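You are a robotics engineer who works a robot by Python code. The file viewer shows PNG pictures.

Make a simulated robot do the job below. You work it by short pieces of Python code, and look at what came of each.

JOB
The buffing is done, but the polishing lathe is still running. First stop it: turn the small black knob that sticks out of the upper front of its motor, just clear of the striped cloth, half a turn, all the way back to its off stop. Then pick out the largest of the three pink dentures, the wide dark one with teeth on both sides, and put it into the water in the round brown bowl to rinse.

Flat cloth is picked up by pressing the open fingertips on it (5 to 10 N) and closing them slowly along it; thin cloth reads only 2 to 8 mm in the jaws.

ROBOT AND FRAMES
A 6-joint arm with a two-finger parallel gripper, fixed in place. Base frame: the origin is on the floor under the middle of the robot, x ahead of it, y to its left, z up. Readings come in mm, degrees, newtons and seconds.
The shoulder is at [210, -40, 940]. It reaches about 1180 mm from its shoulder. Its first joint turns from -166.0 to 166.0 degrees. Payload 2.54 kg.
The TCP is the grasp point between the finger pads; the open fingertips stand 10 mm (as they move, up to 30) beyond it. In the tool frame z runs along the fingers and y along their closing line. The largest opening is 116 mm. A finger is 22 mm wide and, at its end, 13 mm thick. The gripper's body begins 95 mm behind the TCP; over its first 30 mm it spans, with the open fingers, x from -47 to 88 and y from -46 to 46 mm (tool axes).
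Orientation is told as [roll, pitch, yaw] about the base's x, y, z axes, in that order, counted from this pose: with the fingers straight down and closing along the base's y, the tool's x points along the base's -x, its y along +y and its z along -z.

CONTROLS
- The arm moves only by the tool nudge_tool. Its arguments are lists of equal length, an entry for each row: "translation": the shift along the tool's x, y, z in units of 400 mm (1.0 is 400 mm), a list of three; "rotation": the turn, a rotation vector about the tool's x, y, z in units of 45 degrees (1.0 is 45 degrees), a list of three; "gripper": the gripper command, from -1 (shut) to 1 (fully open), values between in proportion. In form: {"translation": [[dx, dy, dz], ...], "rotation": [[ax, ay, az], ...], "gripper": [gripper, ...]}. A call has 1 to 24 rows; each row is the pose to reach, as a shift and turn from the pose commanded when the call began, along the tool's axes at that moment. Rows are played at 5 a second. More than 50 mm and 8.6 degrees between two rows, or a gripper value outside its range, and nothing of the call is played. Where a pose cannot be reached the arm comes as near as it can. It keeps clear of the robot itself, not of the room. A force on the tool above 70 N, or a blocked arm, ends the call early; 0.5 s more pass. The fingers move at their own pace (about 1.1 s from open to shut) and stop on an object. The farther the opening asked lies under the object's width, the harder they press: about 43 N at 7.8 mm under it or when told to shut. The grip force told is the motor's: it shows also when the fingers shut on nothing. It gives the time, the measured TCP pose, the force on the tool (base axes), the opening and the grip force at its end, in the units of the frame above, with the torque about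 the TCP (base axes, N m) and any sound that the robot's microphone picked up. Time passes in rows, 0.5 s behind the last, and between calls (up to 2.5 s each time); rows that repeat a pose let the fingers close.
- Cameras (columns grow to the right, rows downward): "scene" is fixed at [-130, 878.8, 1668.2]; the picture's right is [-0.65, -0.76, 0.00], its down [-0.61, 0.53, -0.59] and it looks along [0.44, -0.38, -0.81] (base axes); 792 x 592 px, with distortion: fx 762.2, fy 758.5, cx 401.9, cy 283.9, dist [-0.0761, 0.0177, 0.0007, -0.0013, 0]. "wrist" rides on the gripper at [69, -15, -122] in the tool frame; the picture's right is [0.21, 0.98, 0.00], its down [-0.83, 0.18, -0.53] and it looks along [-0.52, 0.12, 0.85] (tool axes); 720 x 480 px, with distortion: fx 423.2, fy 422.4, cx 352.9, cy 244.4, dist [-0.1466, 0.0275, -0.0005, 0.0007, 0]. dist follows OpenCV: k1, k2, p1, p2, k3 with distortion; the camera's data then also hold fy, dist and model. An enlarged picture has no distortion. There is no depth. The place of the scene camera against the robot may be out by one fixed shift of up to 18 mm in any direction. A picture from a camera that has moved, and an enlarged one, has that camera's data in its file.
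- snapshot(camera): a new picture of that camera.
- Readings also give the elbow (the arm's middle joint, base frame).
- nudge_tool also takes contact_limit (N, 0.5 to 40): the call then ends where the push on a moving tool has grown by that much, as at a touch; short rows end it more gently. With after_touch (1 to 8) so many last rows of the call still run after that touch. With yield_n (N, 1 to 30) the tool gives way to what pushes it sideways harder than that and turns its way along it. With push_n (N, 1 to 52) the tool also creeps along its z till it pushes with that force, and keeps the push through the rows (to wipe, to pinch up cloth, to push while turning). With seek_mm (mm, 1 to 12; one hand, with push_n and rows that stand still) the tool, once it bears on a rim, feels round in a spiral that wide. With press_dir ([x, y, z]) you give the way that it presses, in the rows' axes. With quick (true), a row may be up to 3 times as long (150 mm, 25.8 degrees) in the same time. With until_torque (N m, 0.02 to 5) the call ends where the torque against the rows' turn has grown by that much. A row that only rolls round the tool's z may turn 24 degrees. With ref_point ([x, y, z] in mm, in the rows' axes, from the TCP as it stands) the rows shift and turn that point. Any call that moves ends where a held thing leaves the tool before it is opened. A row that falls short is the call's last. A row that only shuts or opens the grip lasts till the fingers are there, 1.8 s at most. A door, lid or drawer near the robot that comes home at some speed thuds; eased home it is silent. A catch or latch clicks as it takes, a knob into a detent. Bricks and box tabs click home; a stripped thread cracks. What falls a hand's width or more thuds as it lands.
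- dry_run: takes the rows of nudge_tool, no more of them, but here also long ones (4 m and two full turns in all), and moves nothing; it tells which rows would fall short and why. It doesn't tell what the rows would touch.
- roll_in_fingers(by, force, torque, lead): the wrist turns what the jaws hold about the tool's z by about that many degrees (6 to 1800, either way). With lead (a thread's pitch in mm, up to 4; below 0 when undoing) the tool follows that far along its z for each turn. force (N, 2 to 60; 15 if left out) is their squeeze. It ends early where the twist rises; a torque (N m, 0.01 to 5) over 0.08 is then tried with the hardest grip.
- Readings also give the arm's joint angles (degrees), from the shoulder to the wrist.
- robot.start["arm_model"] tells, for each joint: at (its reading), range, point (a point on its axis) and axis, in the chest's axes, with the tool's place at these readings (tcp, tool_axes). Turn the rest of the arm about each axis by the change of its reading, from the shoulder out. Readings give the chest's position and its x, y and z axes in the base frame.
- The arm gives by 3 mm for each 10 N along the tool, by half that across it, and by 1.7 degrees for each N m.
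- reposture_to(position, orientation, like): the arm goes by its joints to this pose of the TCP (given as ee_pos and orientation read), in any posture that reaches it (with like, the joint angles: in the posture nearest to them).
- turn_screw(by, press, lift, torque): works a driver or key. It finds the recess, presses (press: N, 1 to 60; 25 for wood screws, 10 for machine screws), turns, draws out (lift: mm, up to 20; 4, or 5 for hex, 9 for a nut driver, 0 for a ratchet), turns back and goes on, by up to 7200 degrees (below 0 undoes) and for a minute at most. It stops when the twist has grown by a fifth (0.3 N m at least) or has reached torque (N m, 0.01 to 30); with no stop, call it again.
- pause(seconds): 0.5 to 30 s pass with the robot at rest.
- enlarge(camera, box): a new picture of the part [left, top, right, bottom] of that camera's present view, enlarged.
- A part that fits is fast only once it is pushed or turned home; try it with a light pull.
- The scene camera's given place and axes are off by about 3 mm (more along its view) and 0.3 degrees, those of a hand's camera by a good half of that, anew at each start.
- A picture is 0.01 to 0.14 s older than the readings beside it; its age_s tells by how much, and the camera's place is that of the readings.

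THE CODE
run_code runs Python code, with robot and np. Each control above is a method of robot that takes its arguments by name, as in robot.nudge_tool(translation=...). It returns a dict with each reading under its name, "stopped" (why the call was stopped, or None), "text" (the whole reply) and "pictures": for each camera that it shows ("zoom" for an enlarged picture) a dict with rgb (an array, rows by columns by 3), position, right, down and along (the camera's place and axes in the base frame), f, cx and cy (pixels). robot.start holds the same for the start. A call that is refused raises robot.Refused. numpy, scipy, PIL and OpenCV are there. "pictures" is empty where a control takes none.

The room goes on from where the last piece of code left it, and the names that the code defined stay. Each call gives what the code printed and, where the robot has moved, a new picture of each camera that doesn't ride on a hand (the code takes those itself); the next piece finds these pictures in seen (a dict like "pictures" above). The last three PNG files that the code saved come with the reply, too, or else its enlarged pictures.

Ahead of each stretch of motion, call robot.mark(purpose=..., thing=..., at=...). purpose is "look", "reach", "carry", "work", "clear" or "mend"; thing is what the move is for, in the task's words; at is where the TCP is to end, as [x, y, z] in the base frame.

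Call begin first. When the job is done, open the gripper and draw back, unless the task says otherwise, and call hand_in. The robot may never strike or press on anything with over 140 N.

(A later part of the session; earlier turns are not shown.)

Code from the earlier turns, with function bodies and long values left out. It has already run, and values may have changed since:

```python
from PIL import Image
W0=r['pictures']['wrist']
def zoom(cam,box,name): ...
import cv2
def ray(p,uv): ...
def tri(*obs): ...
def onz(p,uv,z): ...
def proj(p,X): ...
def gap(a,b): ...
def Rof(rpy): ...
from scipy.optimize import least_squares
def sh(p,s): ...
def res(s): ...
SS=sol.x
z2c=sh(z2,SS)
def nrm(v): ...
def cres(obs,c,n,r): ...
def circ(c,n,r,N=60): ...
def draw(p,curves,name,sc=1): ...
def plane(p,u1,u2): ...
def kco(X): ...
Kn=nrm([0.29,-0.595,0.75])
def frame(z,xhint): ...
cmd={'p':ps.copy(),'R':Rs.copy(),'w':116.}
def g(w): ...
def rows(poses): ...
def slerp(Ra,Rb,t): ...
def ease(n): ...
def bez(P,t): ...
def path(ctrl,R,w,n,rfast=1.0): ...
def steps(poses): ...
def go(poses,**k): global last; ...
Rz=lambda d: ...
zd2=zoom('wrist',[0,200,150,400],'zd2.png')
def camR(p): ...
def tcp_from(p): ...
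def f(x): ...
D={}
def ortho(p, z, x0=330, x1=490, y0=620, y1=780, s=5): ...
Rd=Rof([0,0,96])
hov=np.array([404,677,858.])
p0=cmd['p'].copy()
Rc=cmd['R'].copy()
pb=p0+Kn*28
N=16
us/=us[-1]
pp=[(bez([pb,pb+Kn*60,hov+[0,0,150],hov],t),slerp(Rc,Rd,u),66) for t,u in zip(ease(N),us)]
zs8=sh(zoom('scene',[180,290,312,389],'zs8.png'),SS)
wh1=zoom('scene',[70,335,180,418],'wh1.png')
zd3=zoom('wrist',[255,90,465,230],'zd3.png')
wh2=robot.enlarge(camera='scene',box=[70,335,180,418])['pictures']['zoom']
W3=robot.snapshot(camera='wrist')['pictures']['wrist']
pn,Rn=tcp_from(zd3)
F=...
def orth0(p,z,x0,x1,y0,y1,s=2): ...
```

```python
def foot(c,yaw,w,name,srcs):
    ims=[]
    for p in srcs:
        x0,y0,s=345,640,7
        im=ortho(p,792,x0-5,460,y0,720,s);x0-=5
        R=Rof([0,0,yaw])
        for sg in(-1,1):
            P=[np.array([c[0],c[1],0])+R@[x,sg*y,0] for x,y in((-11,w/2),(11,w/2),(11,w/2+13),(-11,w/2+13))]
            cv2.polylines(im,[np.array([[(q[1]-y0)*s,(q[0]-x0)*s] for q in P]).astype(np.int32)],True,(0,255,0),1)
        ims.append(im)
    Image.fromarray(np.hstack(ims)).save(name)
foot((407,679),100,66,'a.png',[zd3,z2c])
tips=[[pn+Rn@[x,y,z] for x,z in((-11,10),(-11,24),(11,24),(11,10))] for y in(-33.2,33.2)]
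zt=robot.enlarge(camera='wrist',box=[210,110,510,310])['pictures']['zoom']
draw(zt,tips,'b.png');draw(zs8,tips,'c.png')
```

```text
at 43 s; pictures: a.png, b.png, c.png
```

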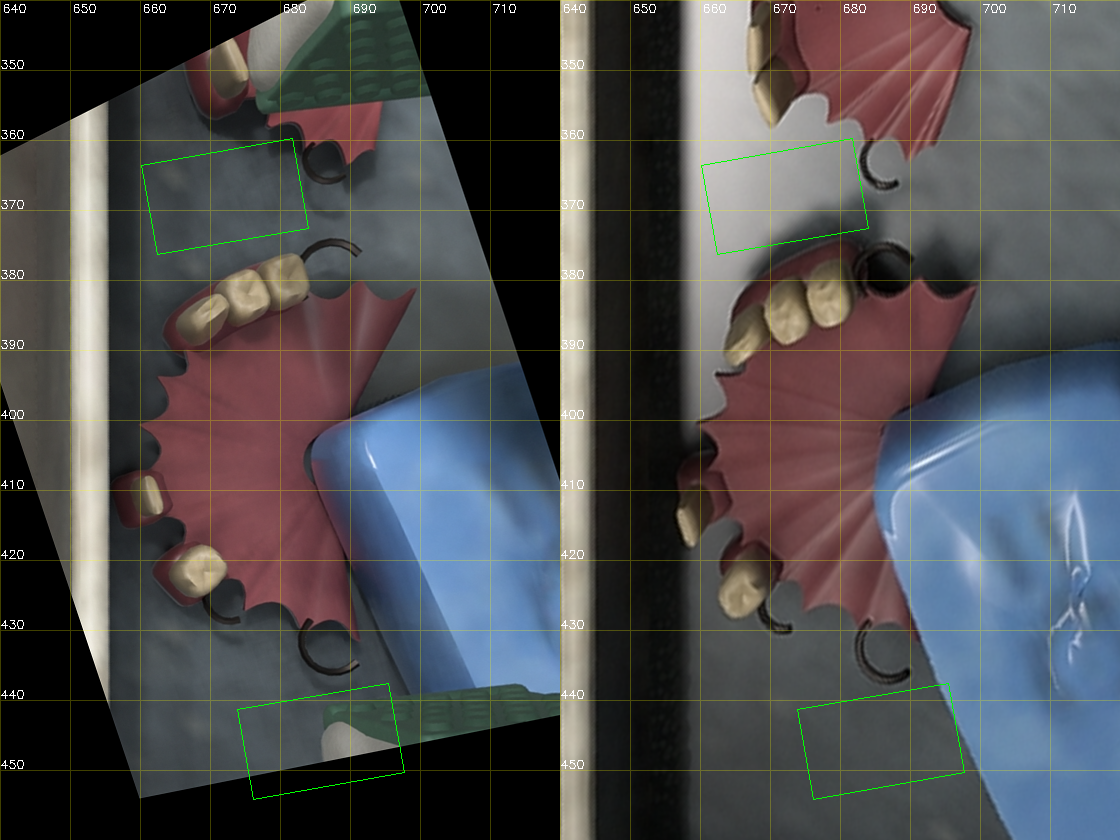

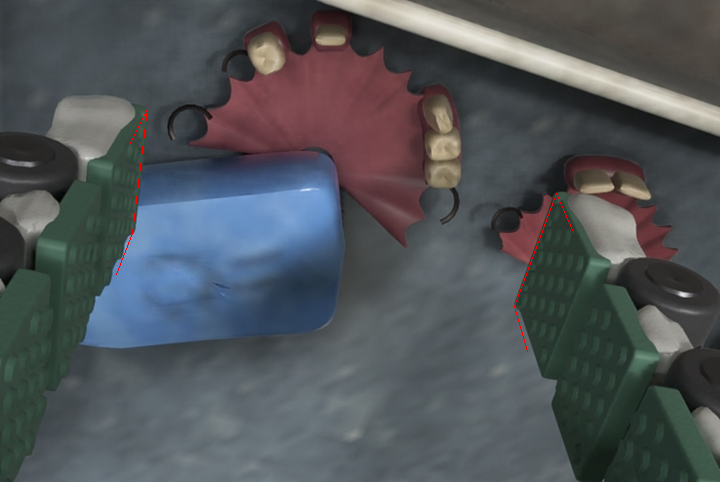

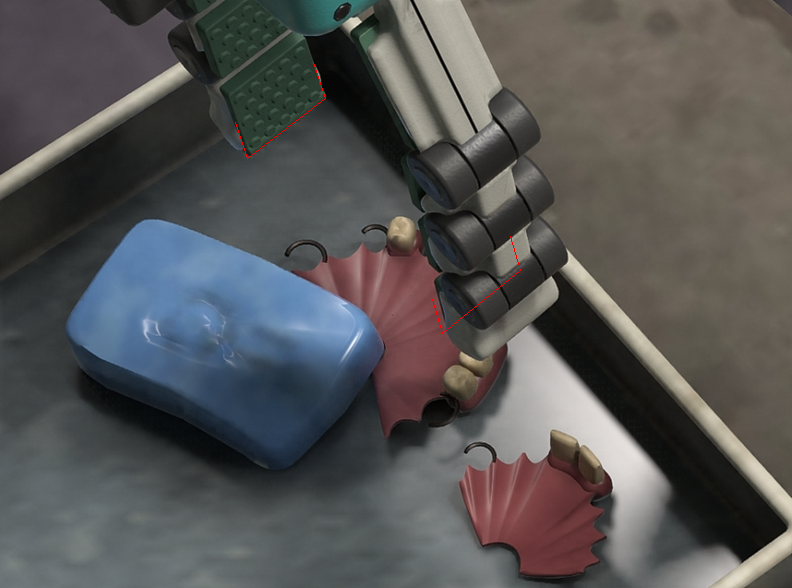

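```python
cmd['p']=(pn*2+cmd['p'])/3
tgt=np.array([406.8,674.6,812.0])
robot.mark(purpose='reach',thing='largest pink denture',at=tgt.tolist())
pp=path([tgt+[0,0,30],tgt+[0,0,15],tgt],cmd['R'],66,7)
go(pp,contact_limit=4)
zd4=zoom('wrist',[210,110,510,310],'zd4.png')
zs9=sh(zoom('scene',[180,290,312,389],'zs9.png'),SS)
print(tcp_from(zd4)[0])
```

```text
t: 45.4
ee_pos: [407.7, 674.7, 811.1]
orientation: [0.2, 0.0, 96.2]
ft_force: [-0.2, 1.0, -0.2]
wrist_torque: [0.01, 0.01, 0.01]
gripper_width: 66.5
grasp_force: 0.2
joint angles: [-74.5, 42.9, 0.0, 121.7, 0.2, 89.8, -21.7]
elbow: [293.1, 251.7, 1268.0]
joints allow a turn about the tool's z of: [190.0, -150.0]
chest position: [210.5, 1.9, 939.4]
chest axes: [[1.0, 0.0, -0.0006], [0.0, 1.0, -0.0019], [0.0006, 0.0019, 1.0]]
zd4.png (482, 720, 3) 981.3 342.6 324.5
zs9.png (588, 792, 3) 4473.1 1315.3 -36.0
[407.33 674.06 811.24]
at 45 s; pictures: scene, zd4.png, zs9.png
```

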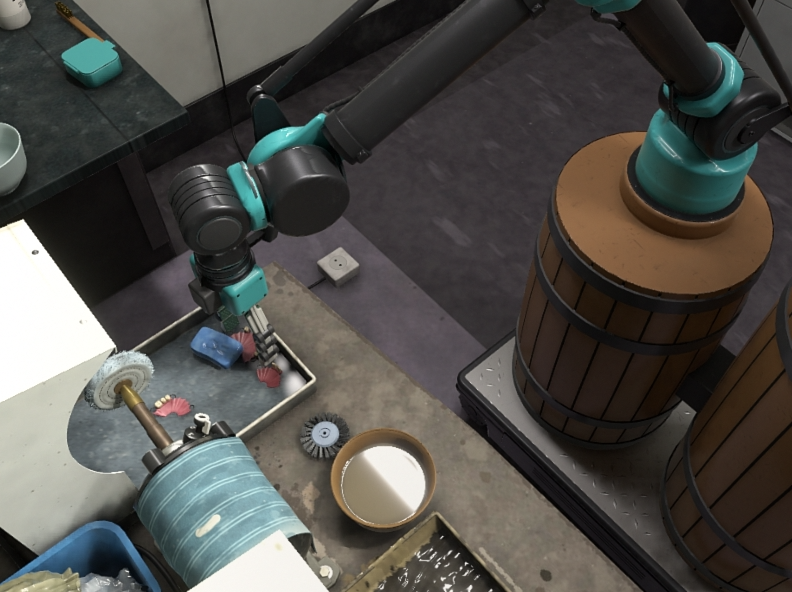

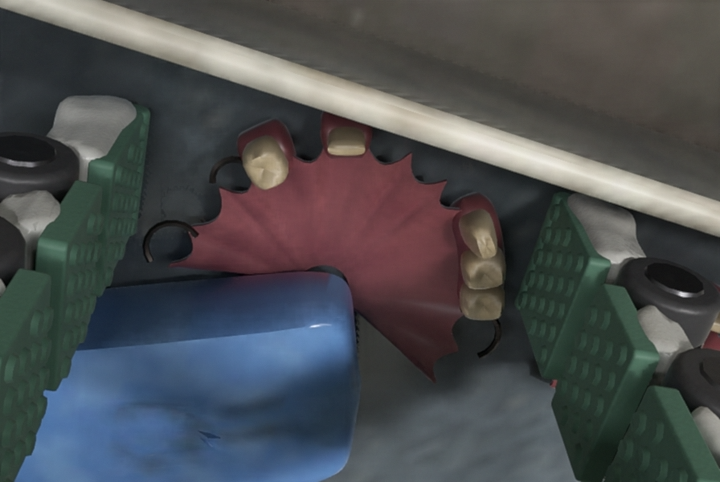

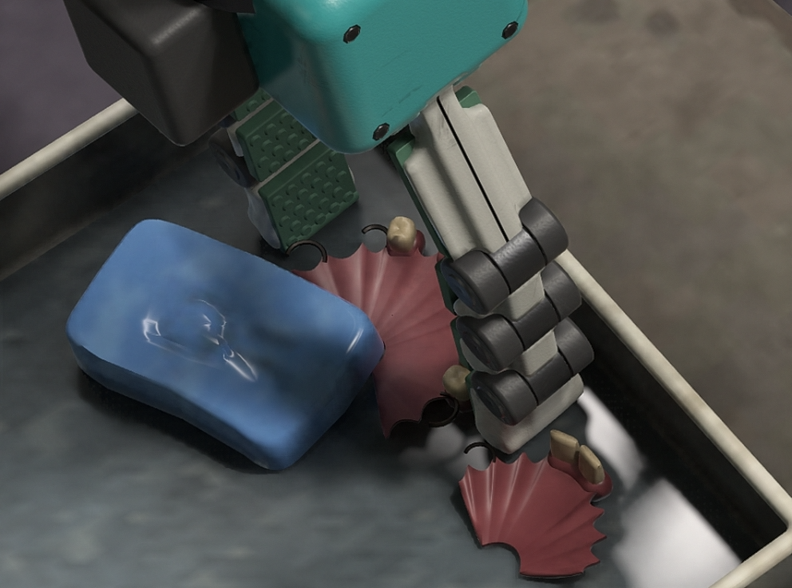

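```python
t2=cmd['p']+[-1.6,0,0.4]
robot.mark(purpose='reach',thing='largest pink denture',at=t2.tolist())
go([(t2,cmd['R'],61),(t2,cmd['R'],56)])
zd4=zoom('wrist',[210,110,510,310],'zd4.png')
zs9=sh(zoom('scene',[180,290,312,389],'zs9.png'),SS)
zb=sh(zoom('scene',[310,415,470,540],'zb.png'),SS)
```

```text
t: 46.5
ee_pos: [405.1, 675.0, 812.4]
orientation: [0.2, 0.0, 96.2]
ft_force: [0.9, 0.4, 2.0]
wrist_torque: [0.04, -0.02, 0.03]
gripper_width: 60.3
grasp_force: 16.6
joint angles: [-74.7, 42.8, 0.0, 121.6, 0.2, 89.9, -21.5]
elbow: [290.1, 255.0, 1267.6]
joints allow a turn about the tool's z of: [190.0, -150.0]
chest position: [210.5, 1.8, 939.4]
chest axes: [[1.0, 0.0, -0.0006], [0.0, 1.0, -0.0018], [0.0006, 0.0018, 1.0]]
zd4.png (482, 720, 3) 981.3 342.6 324.5
zs9.png (588, 792, 3) 4473.1 1315.3 -36.0
zb.png (588, 792, 3) 3508.0 450.7 -607.4
at 47 s; pictures: scene, zd4.png, zs9.png, zb.png
```

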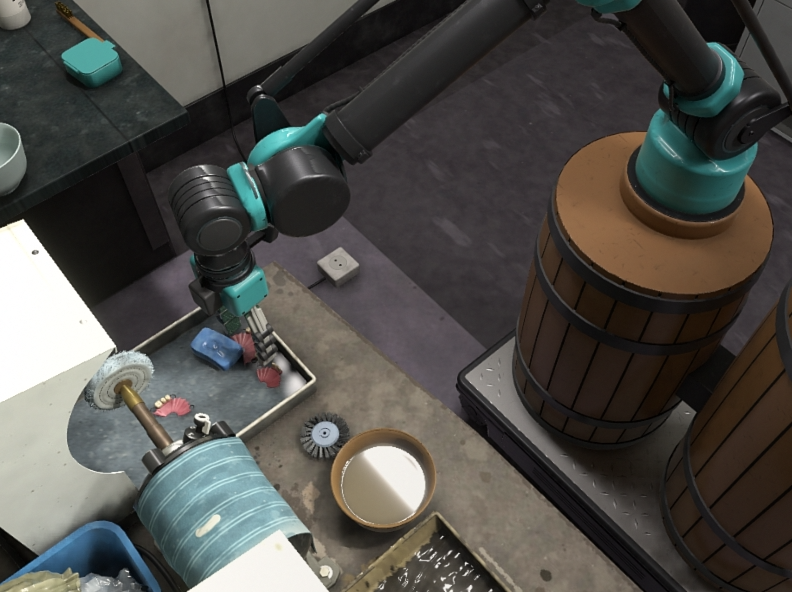

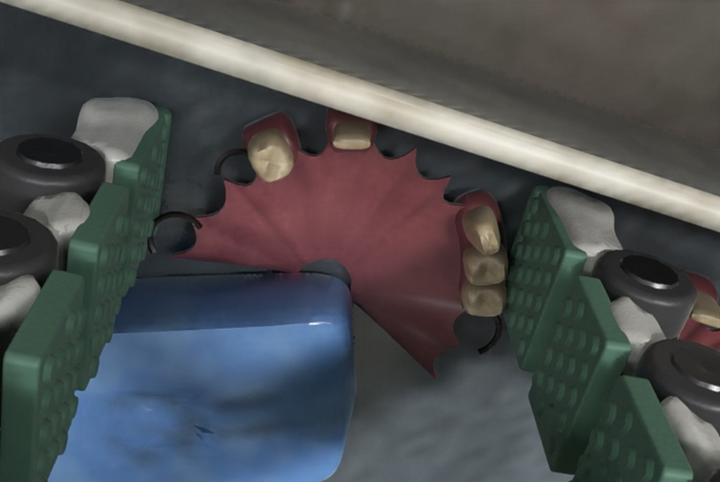

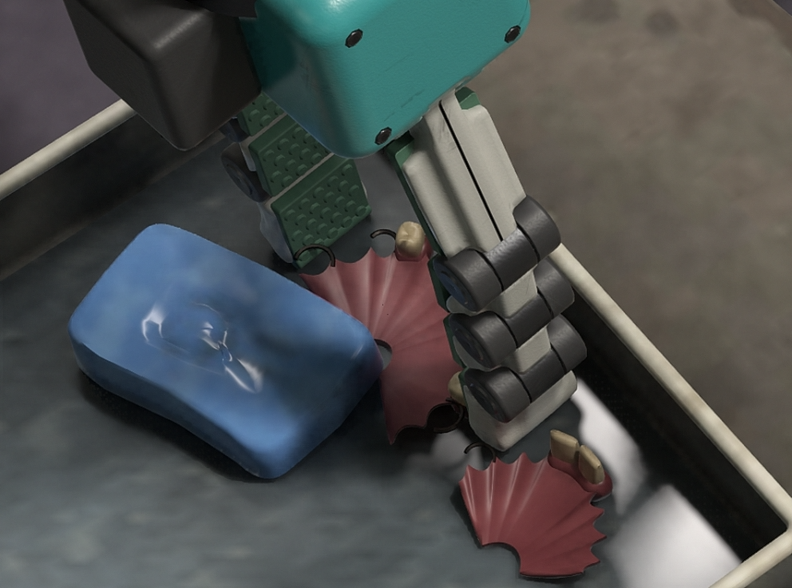

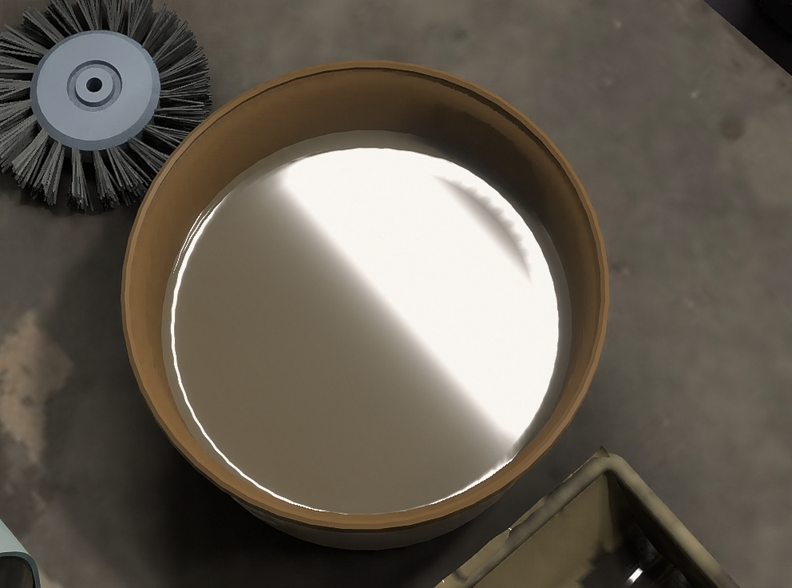

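```python
h=lambda u:((u[0]-.5)/2,(u[1]-.5)/2)
up=np.array([0,0,1.])
rim=[(zb,u) for u in [(122,300),(608,300),(365,61),(365,529),(190,135),(540,135),(190,462),(537,462)]]+[(W0,h(u)) for u in [(1000,75),(1196,50),(1085,175),(1030,152),(1165,133),(1025,0),(1180,0)]]+[(W3,h(u)) for u in [(1408,728),(1438,781),(1425,680)]]
s=least_squares(lambda x:cres(rim,x[:3],up,x[3]),[127,669,830,60]);print(s.x,s.fun);BR=s.x
wat=[(zb,u) for u in [(162,325),(571,325),(367,130),(230,183),(505,185)]]+[(W0,h(u)) for u in [(1007,80),(1075,153),(1168,55),(1130,135)]]
s=least_squares(lambda x:cres(wat,x[:3],up,x[3]),[127,669,810,55]);print(s.x,s.fun);BW=s.x
cur=[circ(BR[:3],up,BR[3]),circ(BW[:3],up,BW[3]),circ(np.r_[BR[:2],781],up,45)]
draw(zb,cur,'a.png');draw(W3,cur,'b.png',2)
```

```text
[128.31 669.36 831.06  60.33] [ 0.61 -1.21  1.14 -1.26  1.32 -0.94  0.   -0.96 -0.47  0.6  -1.09 -1.94
 -2.1   3.11  1.05  0.93  1.13  0.07]
[127.83 670.44 812.96  50.85] [ 0.89  0.11  0.7   0.76 -0.56  0.02 -1.39  0.1  -0.64]
at 47 s; pictures: a.png, b.png
```

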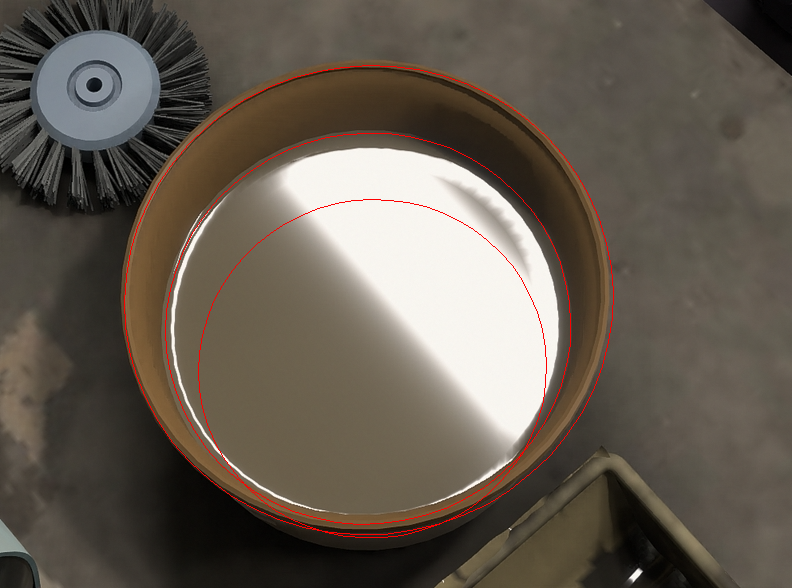

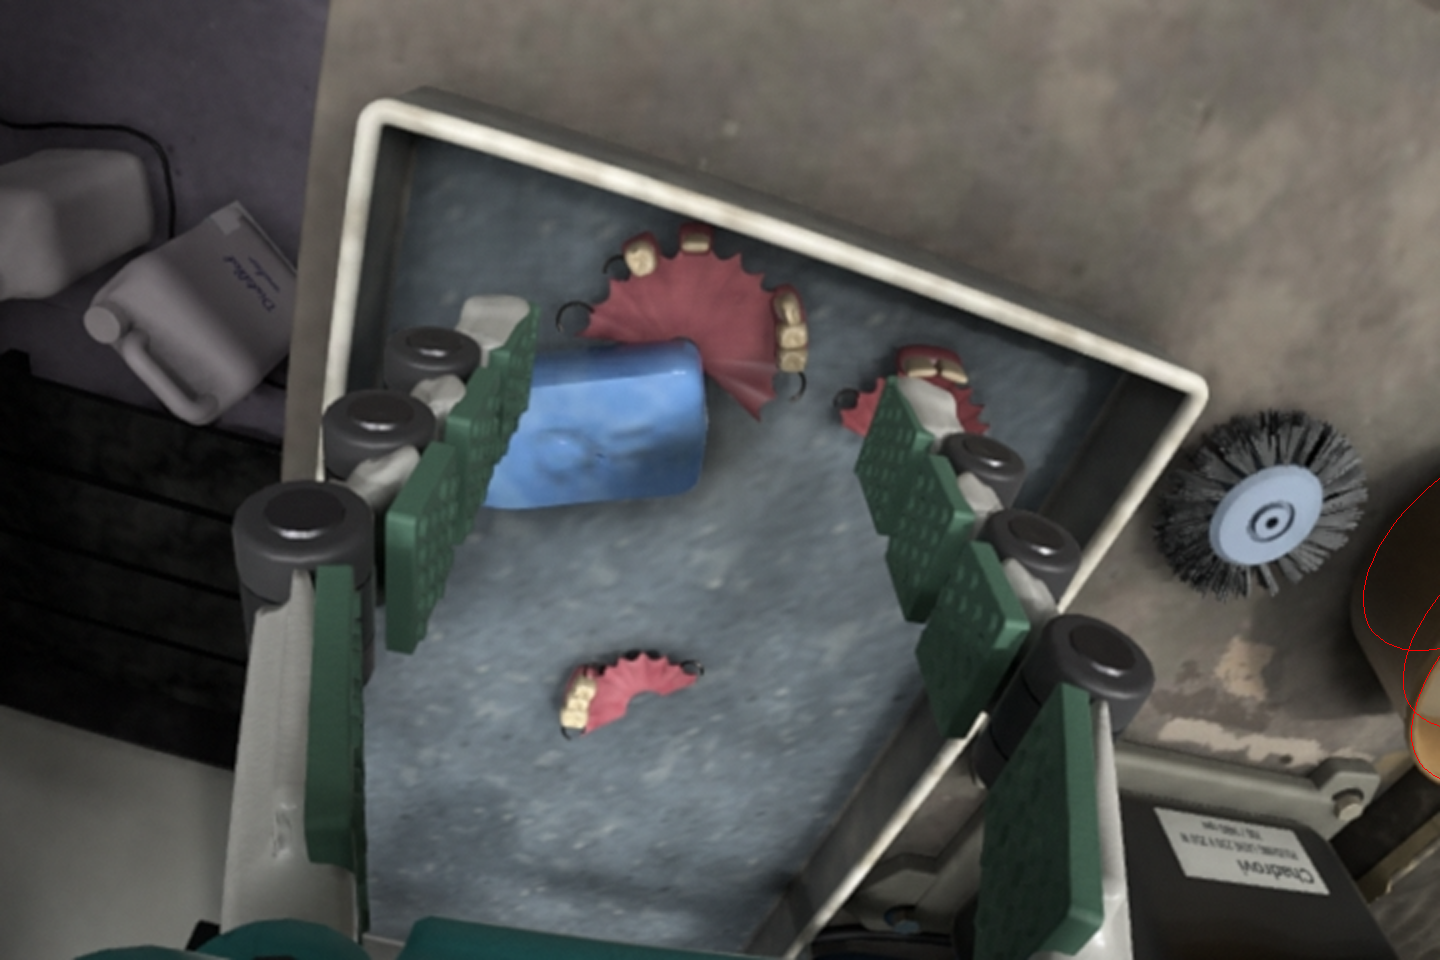

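```python
p0=cmd['p'].copy();ab=np.array([128.,670,872])
robot.mark(purpose='carry',thing='largest pink denture',at=[128,670,826])
pp=path([p0+[0,0,50],p0+[0,0,100],p0+[-60,0,105],ab+[0,0,55],ab],cmd['R'],56,20)
print(steps(pp),np.array([p for p,_,_ in pp]).round().tolist())
go(pp)
zb2=sh(zoom('scene',[310,380,470,540],'zb2.png'),SS)
W5=robot.snapshot(camera='wrist')['pictures']['wrist'];draw(W5,cur[:2],'w5.png',2)
```

```text
(np.float64(37.94145163353989), np.float64(0.0)) [[405.0, 675.0, 814.0], [405.0, 675.0, 819.0], [405.0, 675.0, 826.0], [405.0, 675.0, 836.0], [403.0, 675.0, 848.0], [400.0, 675.0, 861.0], [393.0, 675.0, 874.0], [380.0, 674.0, 886.0], [361.0, 674.0, 896.0], [334.0, 674.0, 904.0], [301.0, 673.0, 909.0], [264.0, 673.0, 911.0], [226.0, 672.0, 910.0], [192.0, 671.0, 906.0], [164.0, 671.0, 900.0], [145.0, 670.0, 893.0], [134.0, 670.0, 885.0], [129.0, 670.0, 878.0], [128.0, 670.0, 874.0], [128.0, 670.0, 872.0]]
t: 50.8
ee_pos: [128.8, 669.2, 870.9]
orientation: [0.2, 0.1, 96.2]
ft_force: [-0.3, -0.6, 0.2]
wrist_torque: [0.04, -0.02, 0.02]
gripper_width: 60.3
grasp_force: 15.3
joint angles: [-96.6, 36.0, 0.0, 117.3, 0.2, 89.9, 0.4]
elbow: [182.1, 221.3, 1295.3]
joints allow a turn about the tool's z of: [170.0, -170.0]
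chest position: [210.2, 1.8, 939.4]
chest axes: [[1.0, 0.0001, -0.0004], [-0.0001, 1.0, -0.0018], [0.0004, 0.0018, 1.0]]
zb2.png (588, 792, 3) 2747.7 438.8 -348.4
at 51 s; pictures: scene, zb2.png, w5.png
```

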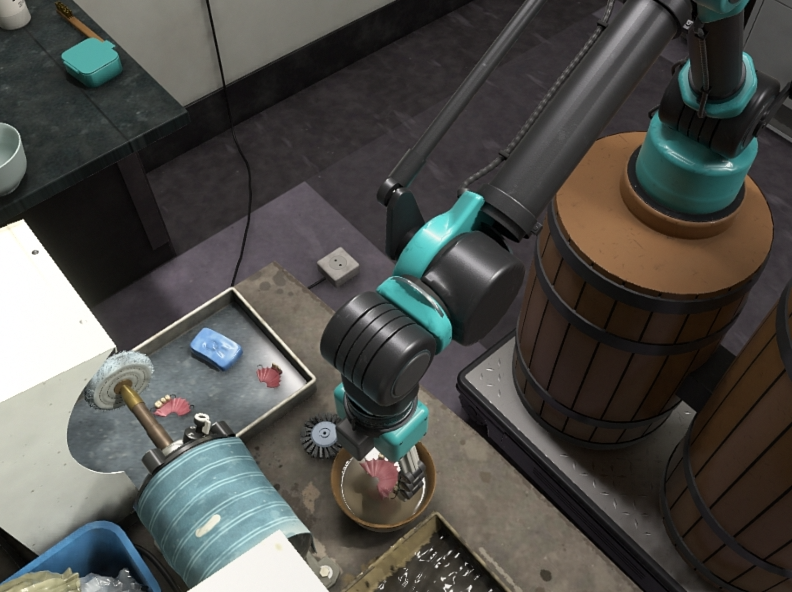

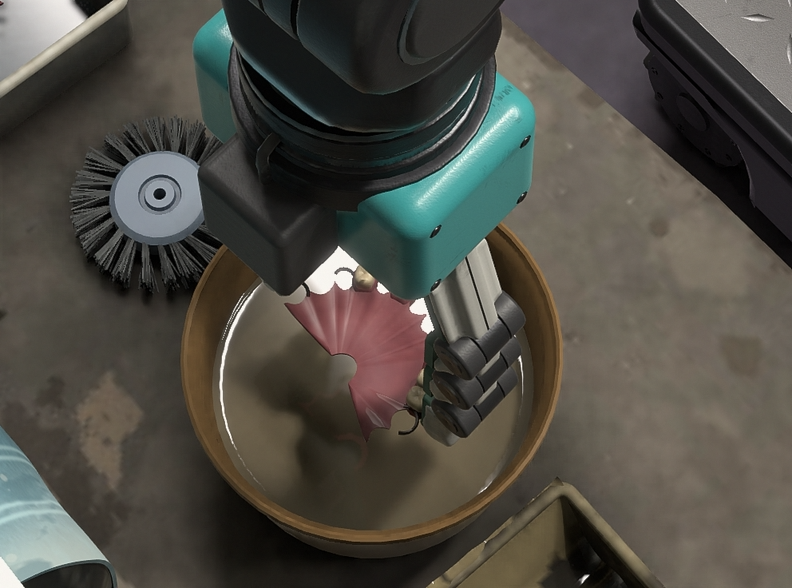

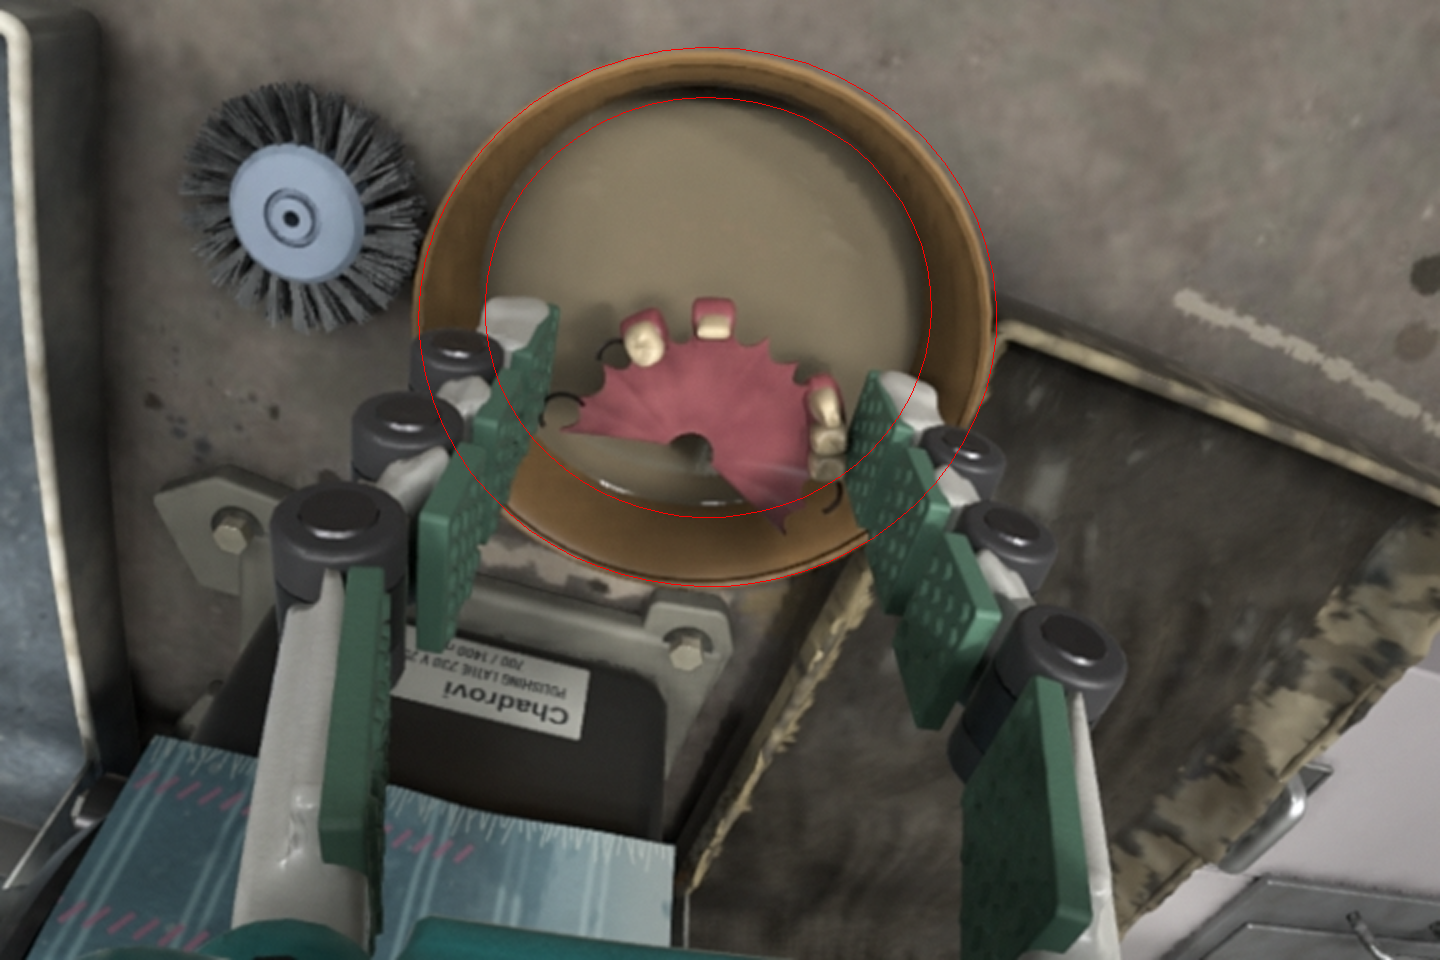

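```python
W5=robot.snapshot(camera='wrist')['pictures']['wrist'];pn,Rn=tcp_from(W5);print(pn)
rim2=[(W5,h(u)) for u in [(413,300),(992,300),(705,49),(500,130),(910,128),(700,587),(560,555),(830,562)]]
s=least_squares(lambda x:cres(rim2,np.r_[x[:2],831],up,x[2]),[127,669,60]);print(s.x,s.fun)
tgt=cmd['p']+np.r_[np.clip(s.x[:2]-pn[:2],-2,2),824-pn[2]];print(tgt)
go(path([tgt+[0,0,25],tgt],cmd['R'],56,7),contact_limit=3)
zb2=sh(zoom('scene',[310,400,470,540],'zb2.png'),SS)
zw6=zoom('wrist',[160,40,560,320],'zw6.png')
```

```text
[128.8  669.36 871.88]
[128.99 670.2   60.59] [ 0.24 -0.05 -0.   -0.44  0.26 -0.53  0.4   0.12]
[128.19 670.84 824.12]
t: 53.3
ee_pos: [127.6, 669.7, 824.0]
orientation: [0.2, 0.1, 96.2]
ft_force: [-0.2, 0.1, -0.4]
wrist_torque: [0.0, 0.01, -0.03]
gripper_width: 60.3
grasp_force: 16.2
joint angles: [-96.5, 39.1, 0.0, 122.9, 0.2, 89.9, 0.3]
elbow: [179.2, 237.8, 1285.1]
joints allow a turn about the tool's z of: [170.0, -170.0]
chest position: [210.2, 1.9, 939.4]
chest axes: [[1.0, 0.0, -0.0004], [0.0, 1.0, -0.0019], [0.0004, 0.0019, 1.0]]
zb2.png (588, 792, 3) 3136.4 444.8 -480.8
zw6.png (482, 720, 3) 681.9 347.3 354.8
at 53 s; pictures: scene, zb2.png, zw6.png
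```

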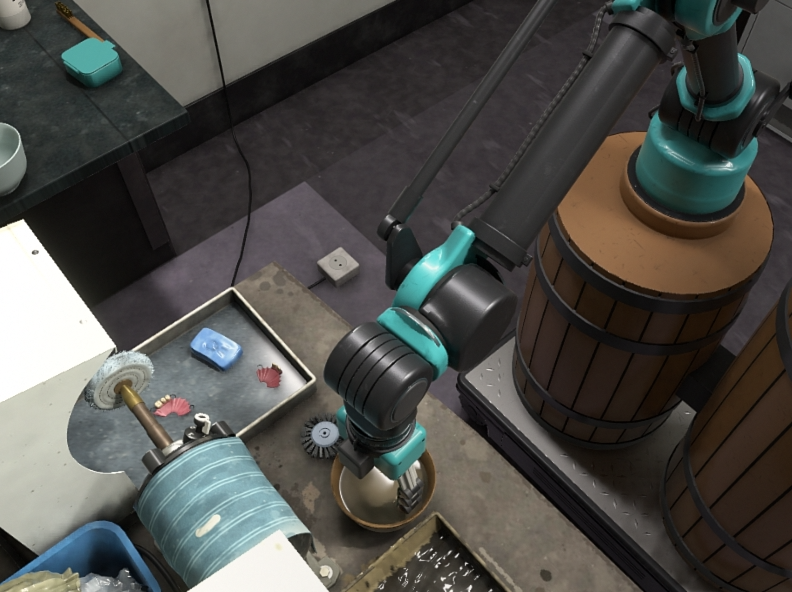

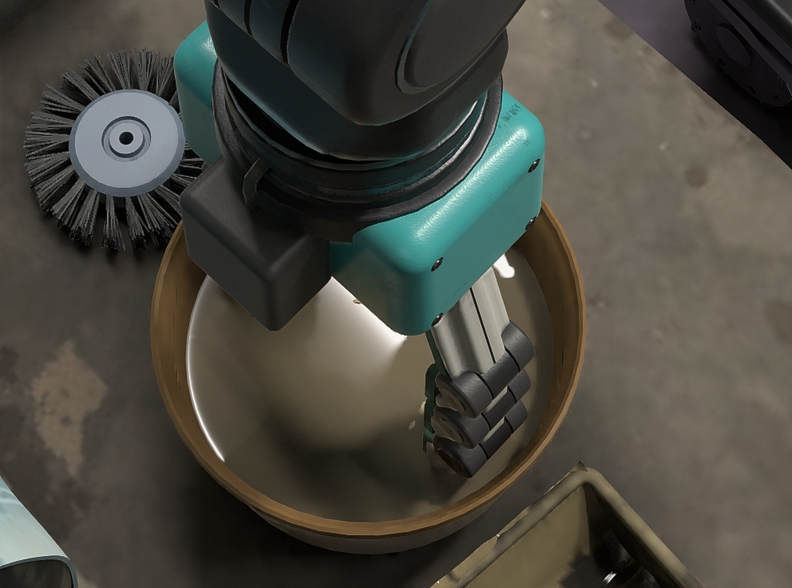

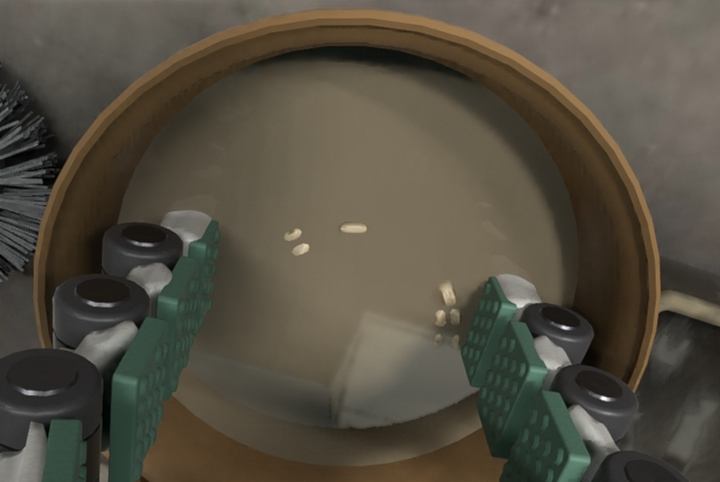

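```python
p0=cmd['p'].copy();Rc=cmd['R'].copy();end=p0+[0,-45,150]
robot.mark(purpose='clear',thing='largest pink denture',at=end.tolist())
pp=[(p0,Rc,65.5),(p0+[0,0,1],Rc,65.5)]
for t in ease(10):
    p=bez([p0+[0,0,1],p0+[0,0,70],p0+[0,0,130],end],t)
    pp.append((p,Rc,65.5 if p[2]-p0[2]<105 else 116))
go(pp)
zb3=zoom('scene',[290,400,470,560],'zb3.png')
zt3=zoom('scene',[80,280,330,470],'zt3.png')
W7=robot.snapshot(camera='wrist')['pictures']['wrist'];draw(W7,[],'w7.png',1)
```

```text
t: 56.6
ee_pos: [128.0, 624.9, 973.6]
orientation: [0.1, 0.0, 96.2]
ft_force: [-0.5, -0.4, -0.2]
wrist_torque: [0.06, 0.01, 0.01]
gripper_width: 115.9
grasp_force: 0.0
joint angles: [-97.1, 25.6, 0.0, 107.8, -0.1, 89.9, 1.0]
elbow: [184.2, 150.3, 1342.6]
joints allow a turn about the tool's z of: [170.0, -170.0]
chest position: [210.2, 1.6, 939.4]
chest axes: [[1.0, 0.0, -0.0004], [0.0, 1.0, -0.0016], [0.0004, 0.0016, 1.0]]
zb3.png (588, 792, 3) 2738.9 475.1 -419.9
zt3.png (588, 792, 3) 2309.2 1000.0 12.1
at 57 s; pictures: scene, zb3.png, zt3.png, w7.png
```

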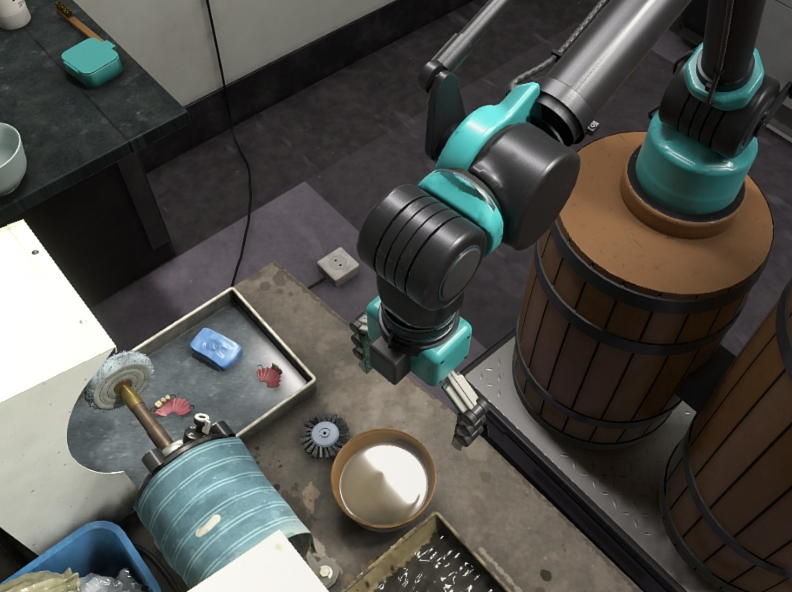

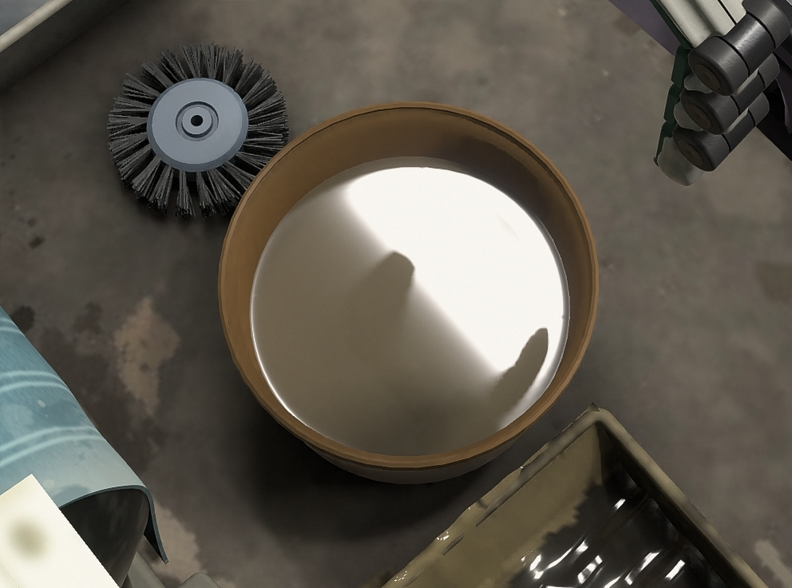

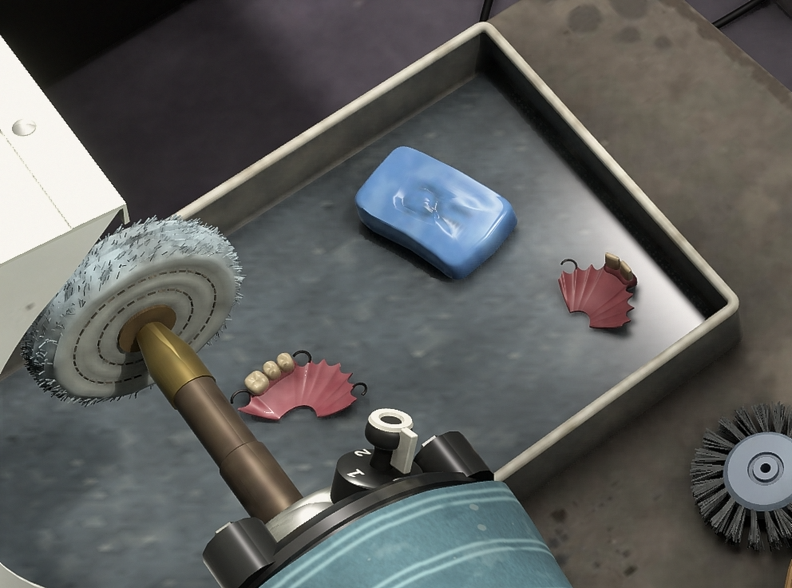

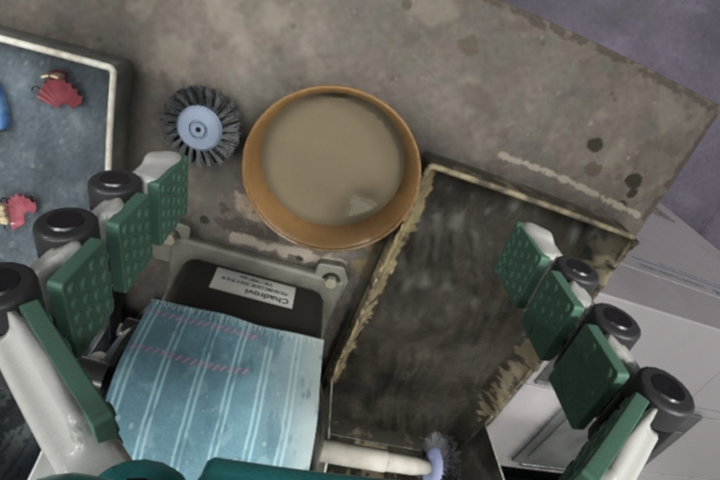

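```python
wh3=zoom('scene',[70,335,180,418],'wh3.png')
a=wh3['rgb'].mean(2)[120:220,300:560];b=wh1['rgb'].mean(2)[120:220,300:560]
hp=lambda x:x-cv2.GaussianBlur(x,(0,0),5)
print(np.corrcoef(hp(a).ravel(),hp(b).ravel())[0,1])
```

```text
wh3.png (588, 792, 3) 5263.8 2329.0 -356.4
0.9838803690603761
at 57 s; pictures: wh3.png
```

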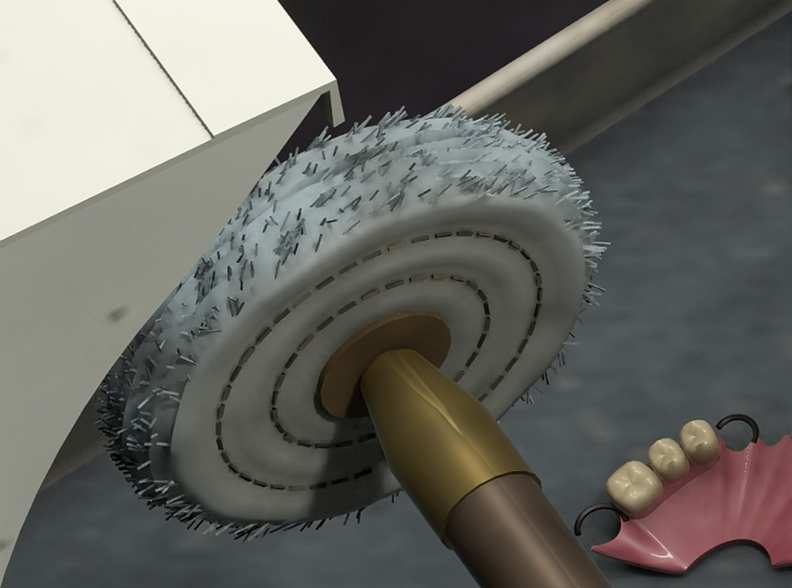

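Request:
hand_in()

```text
Handed in.
```

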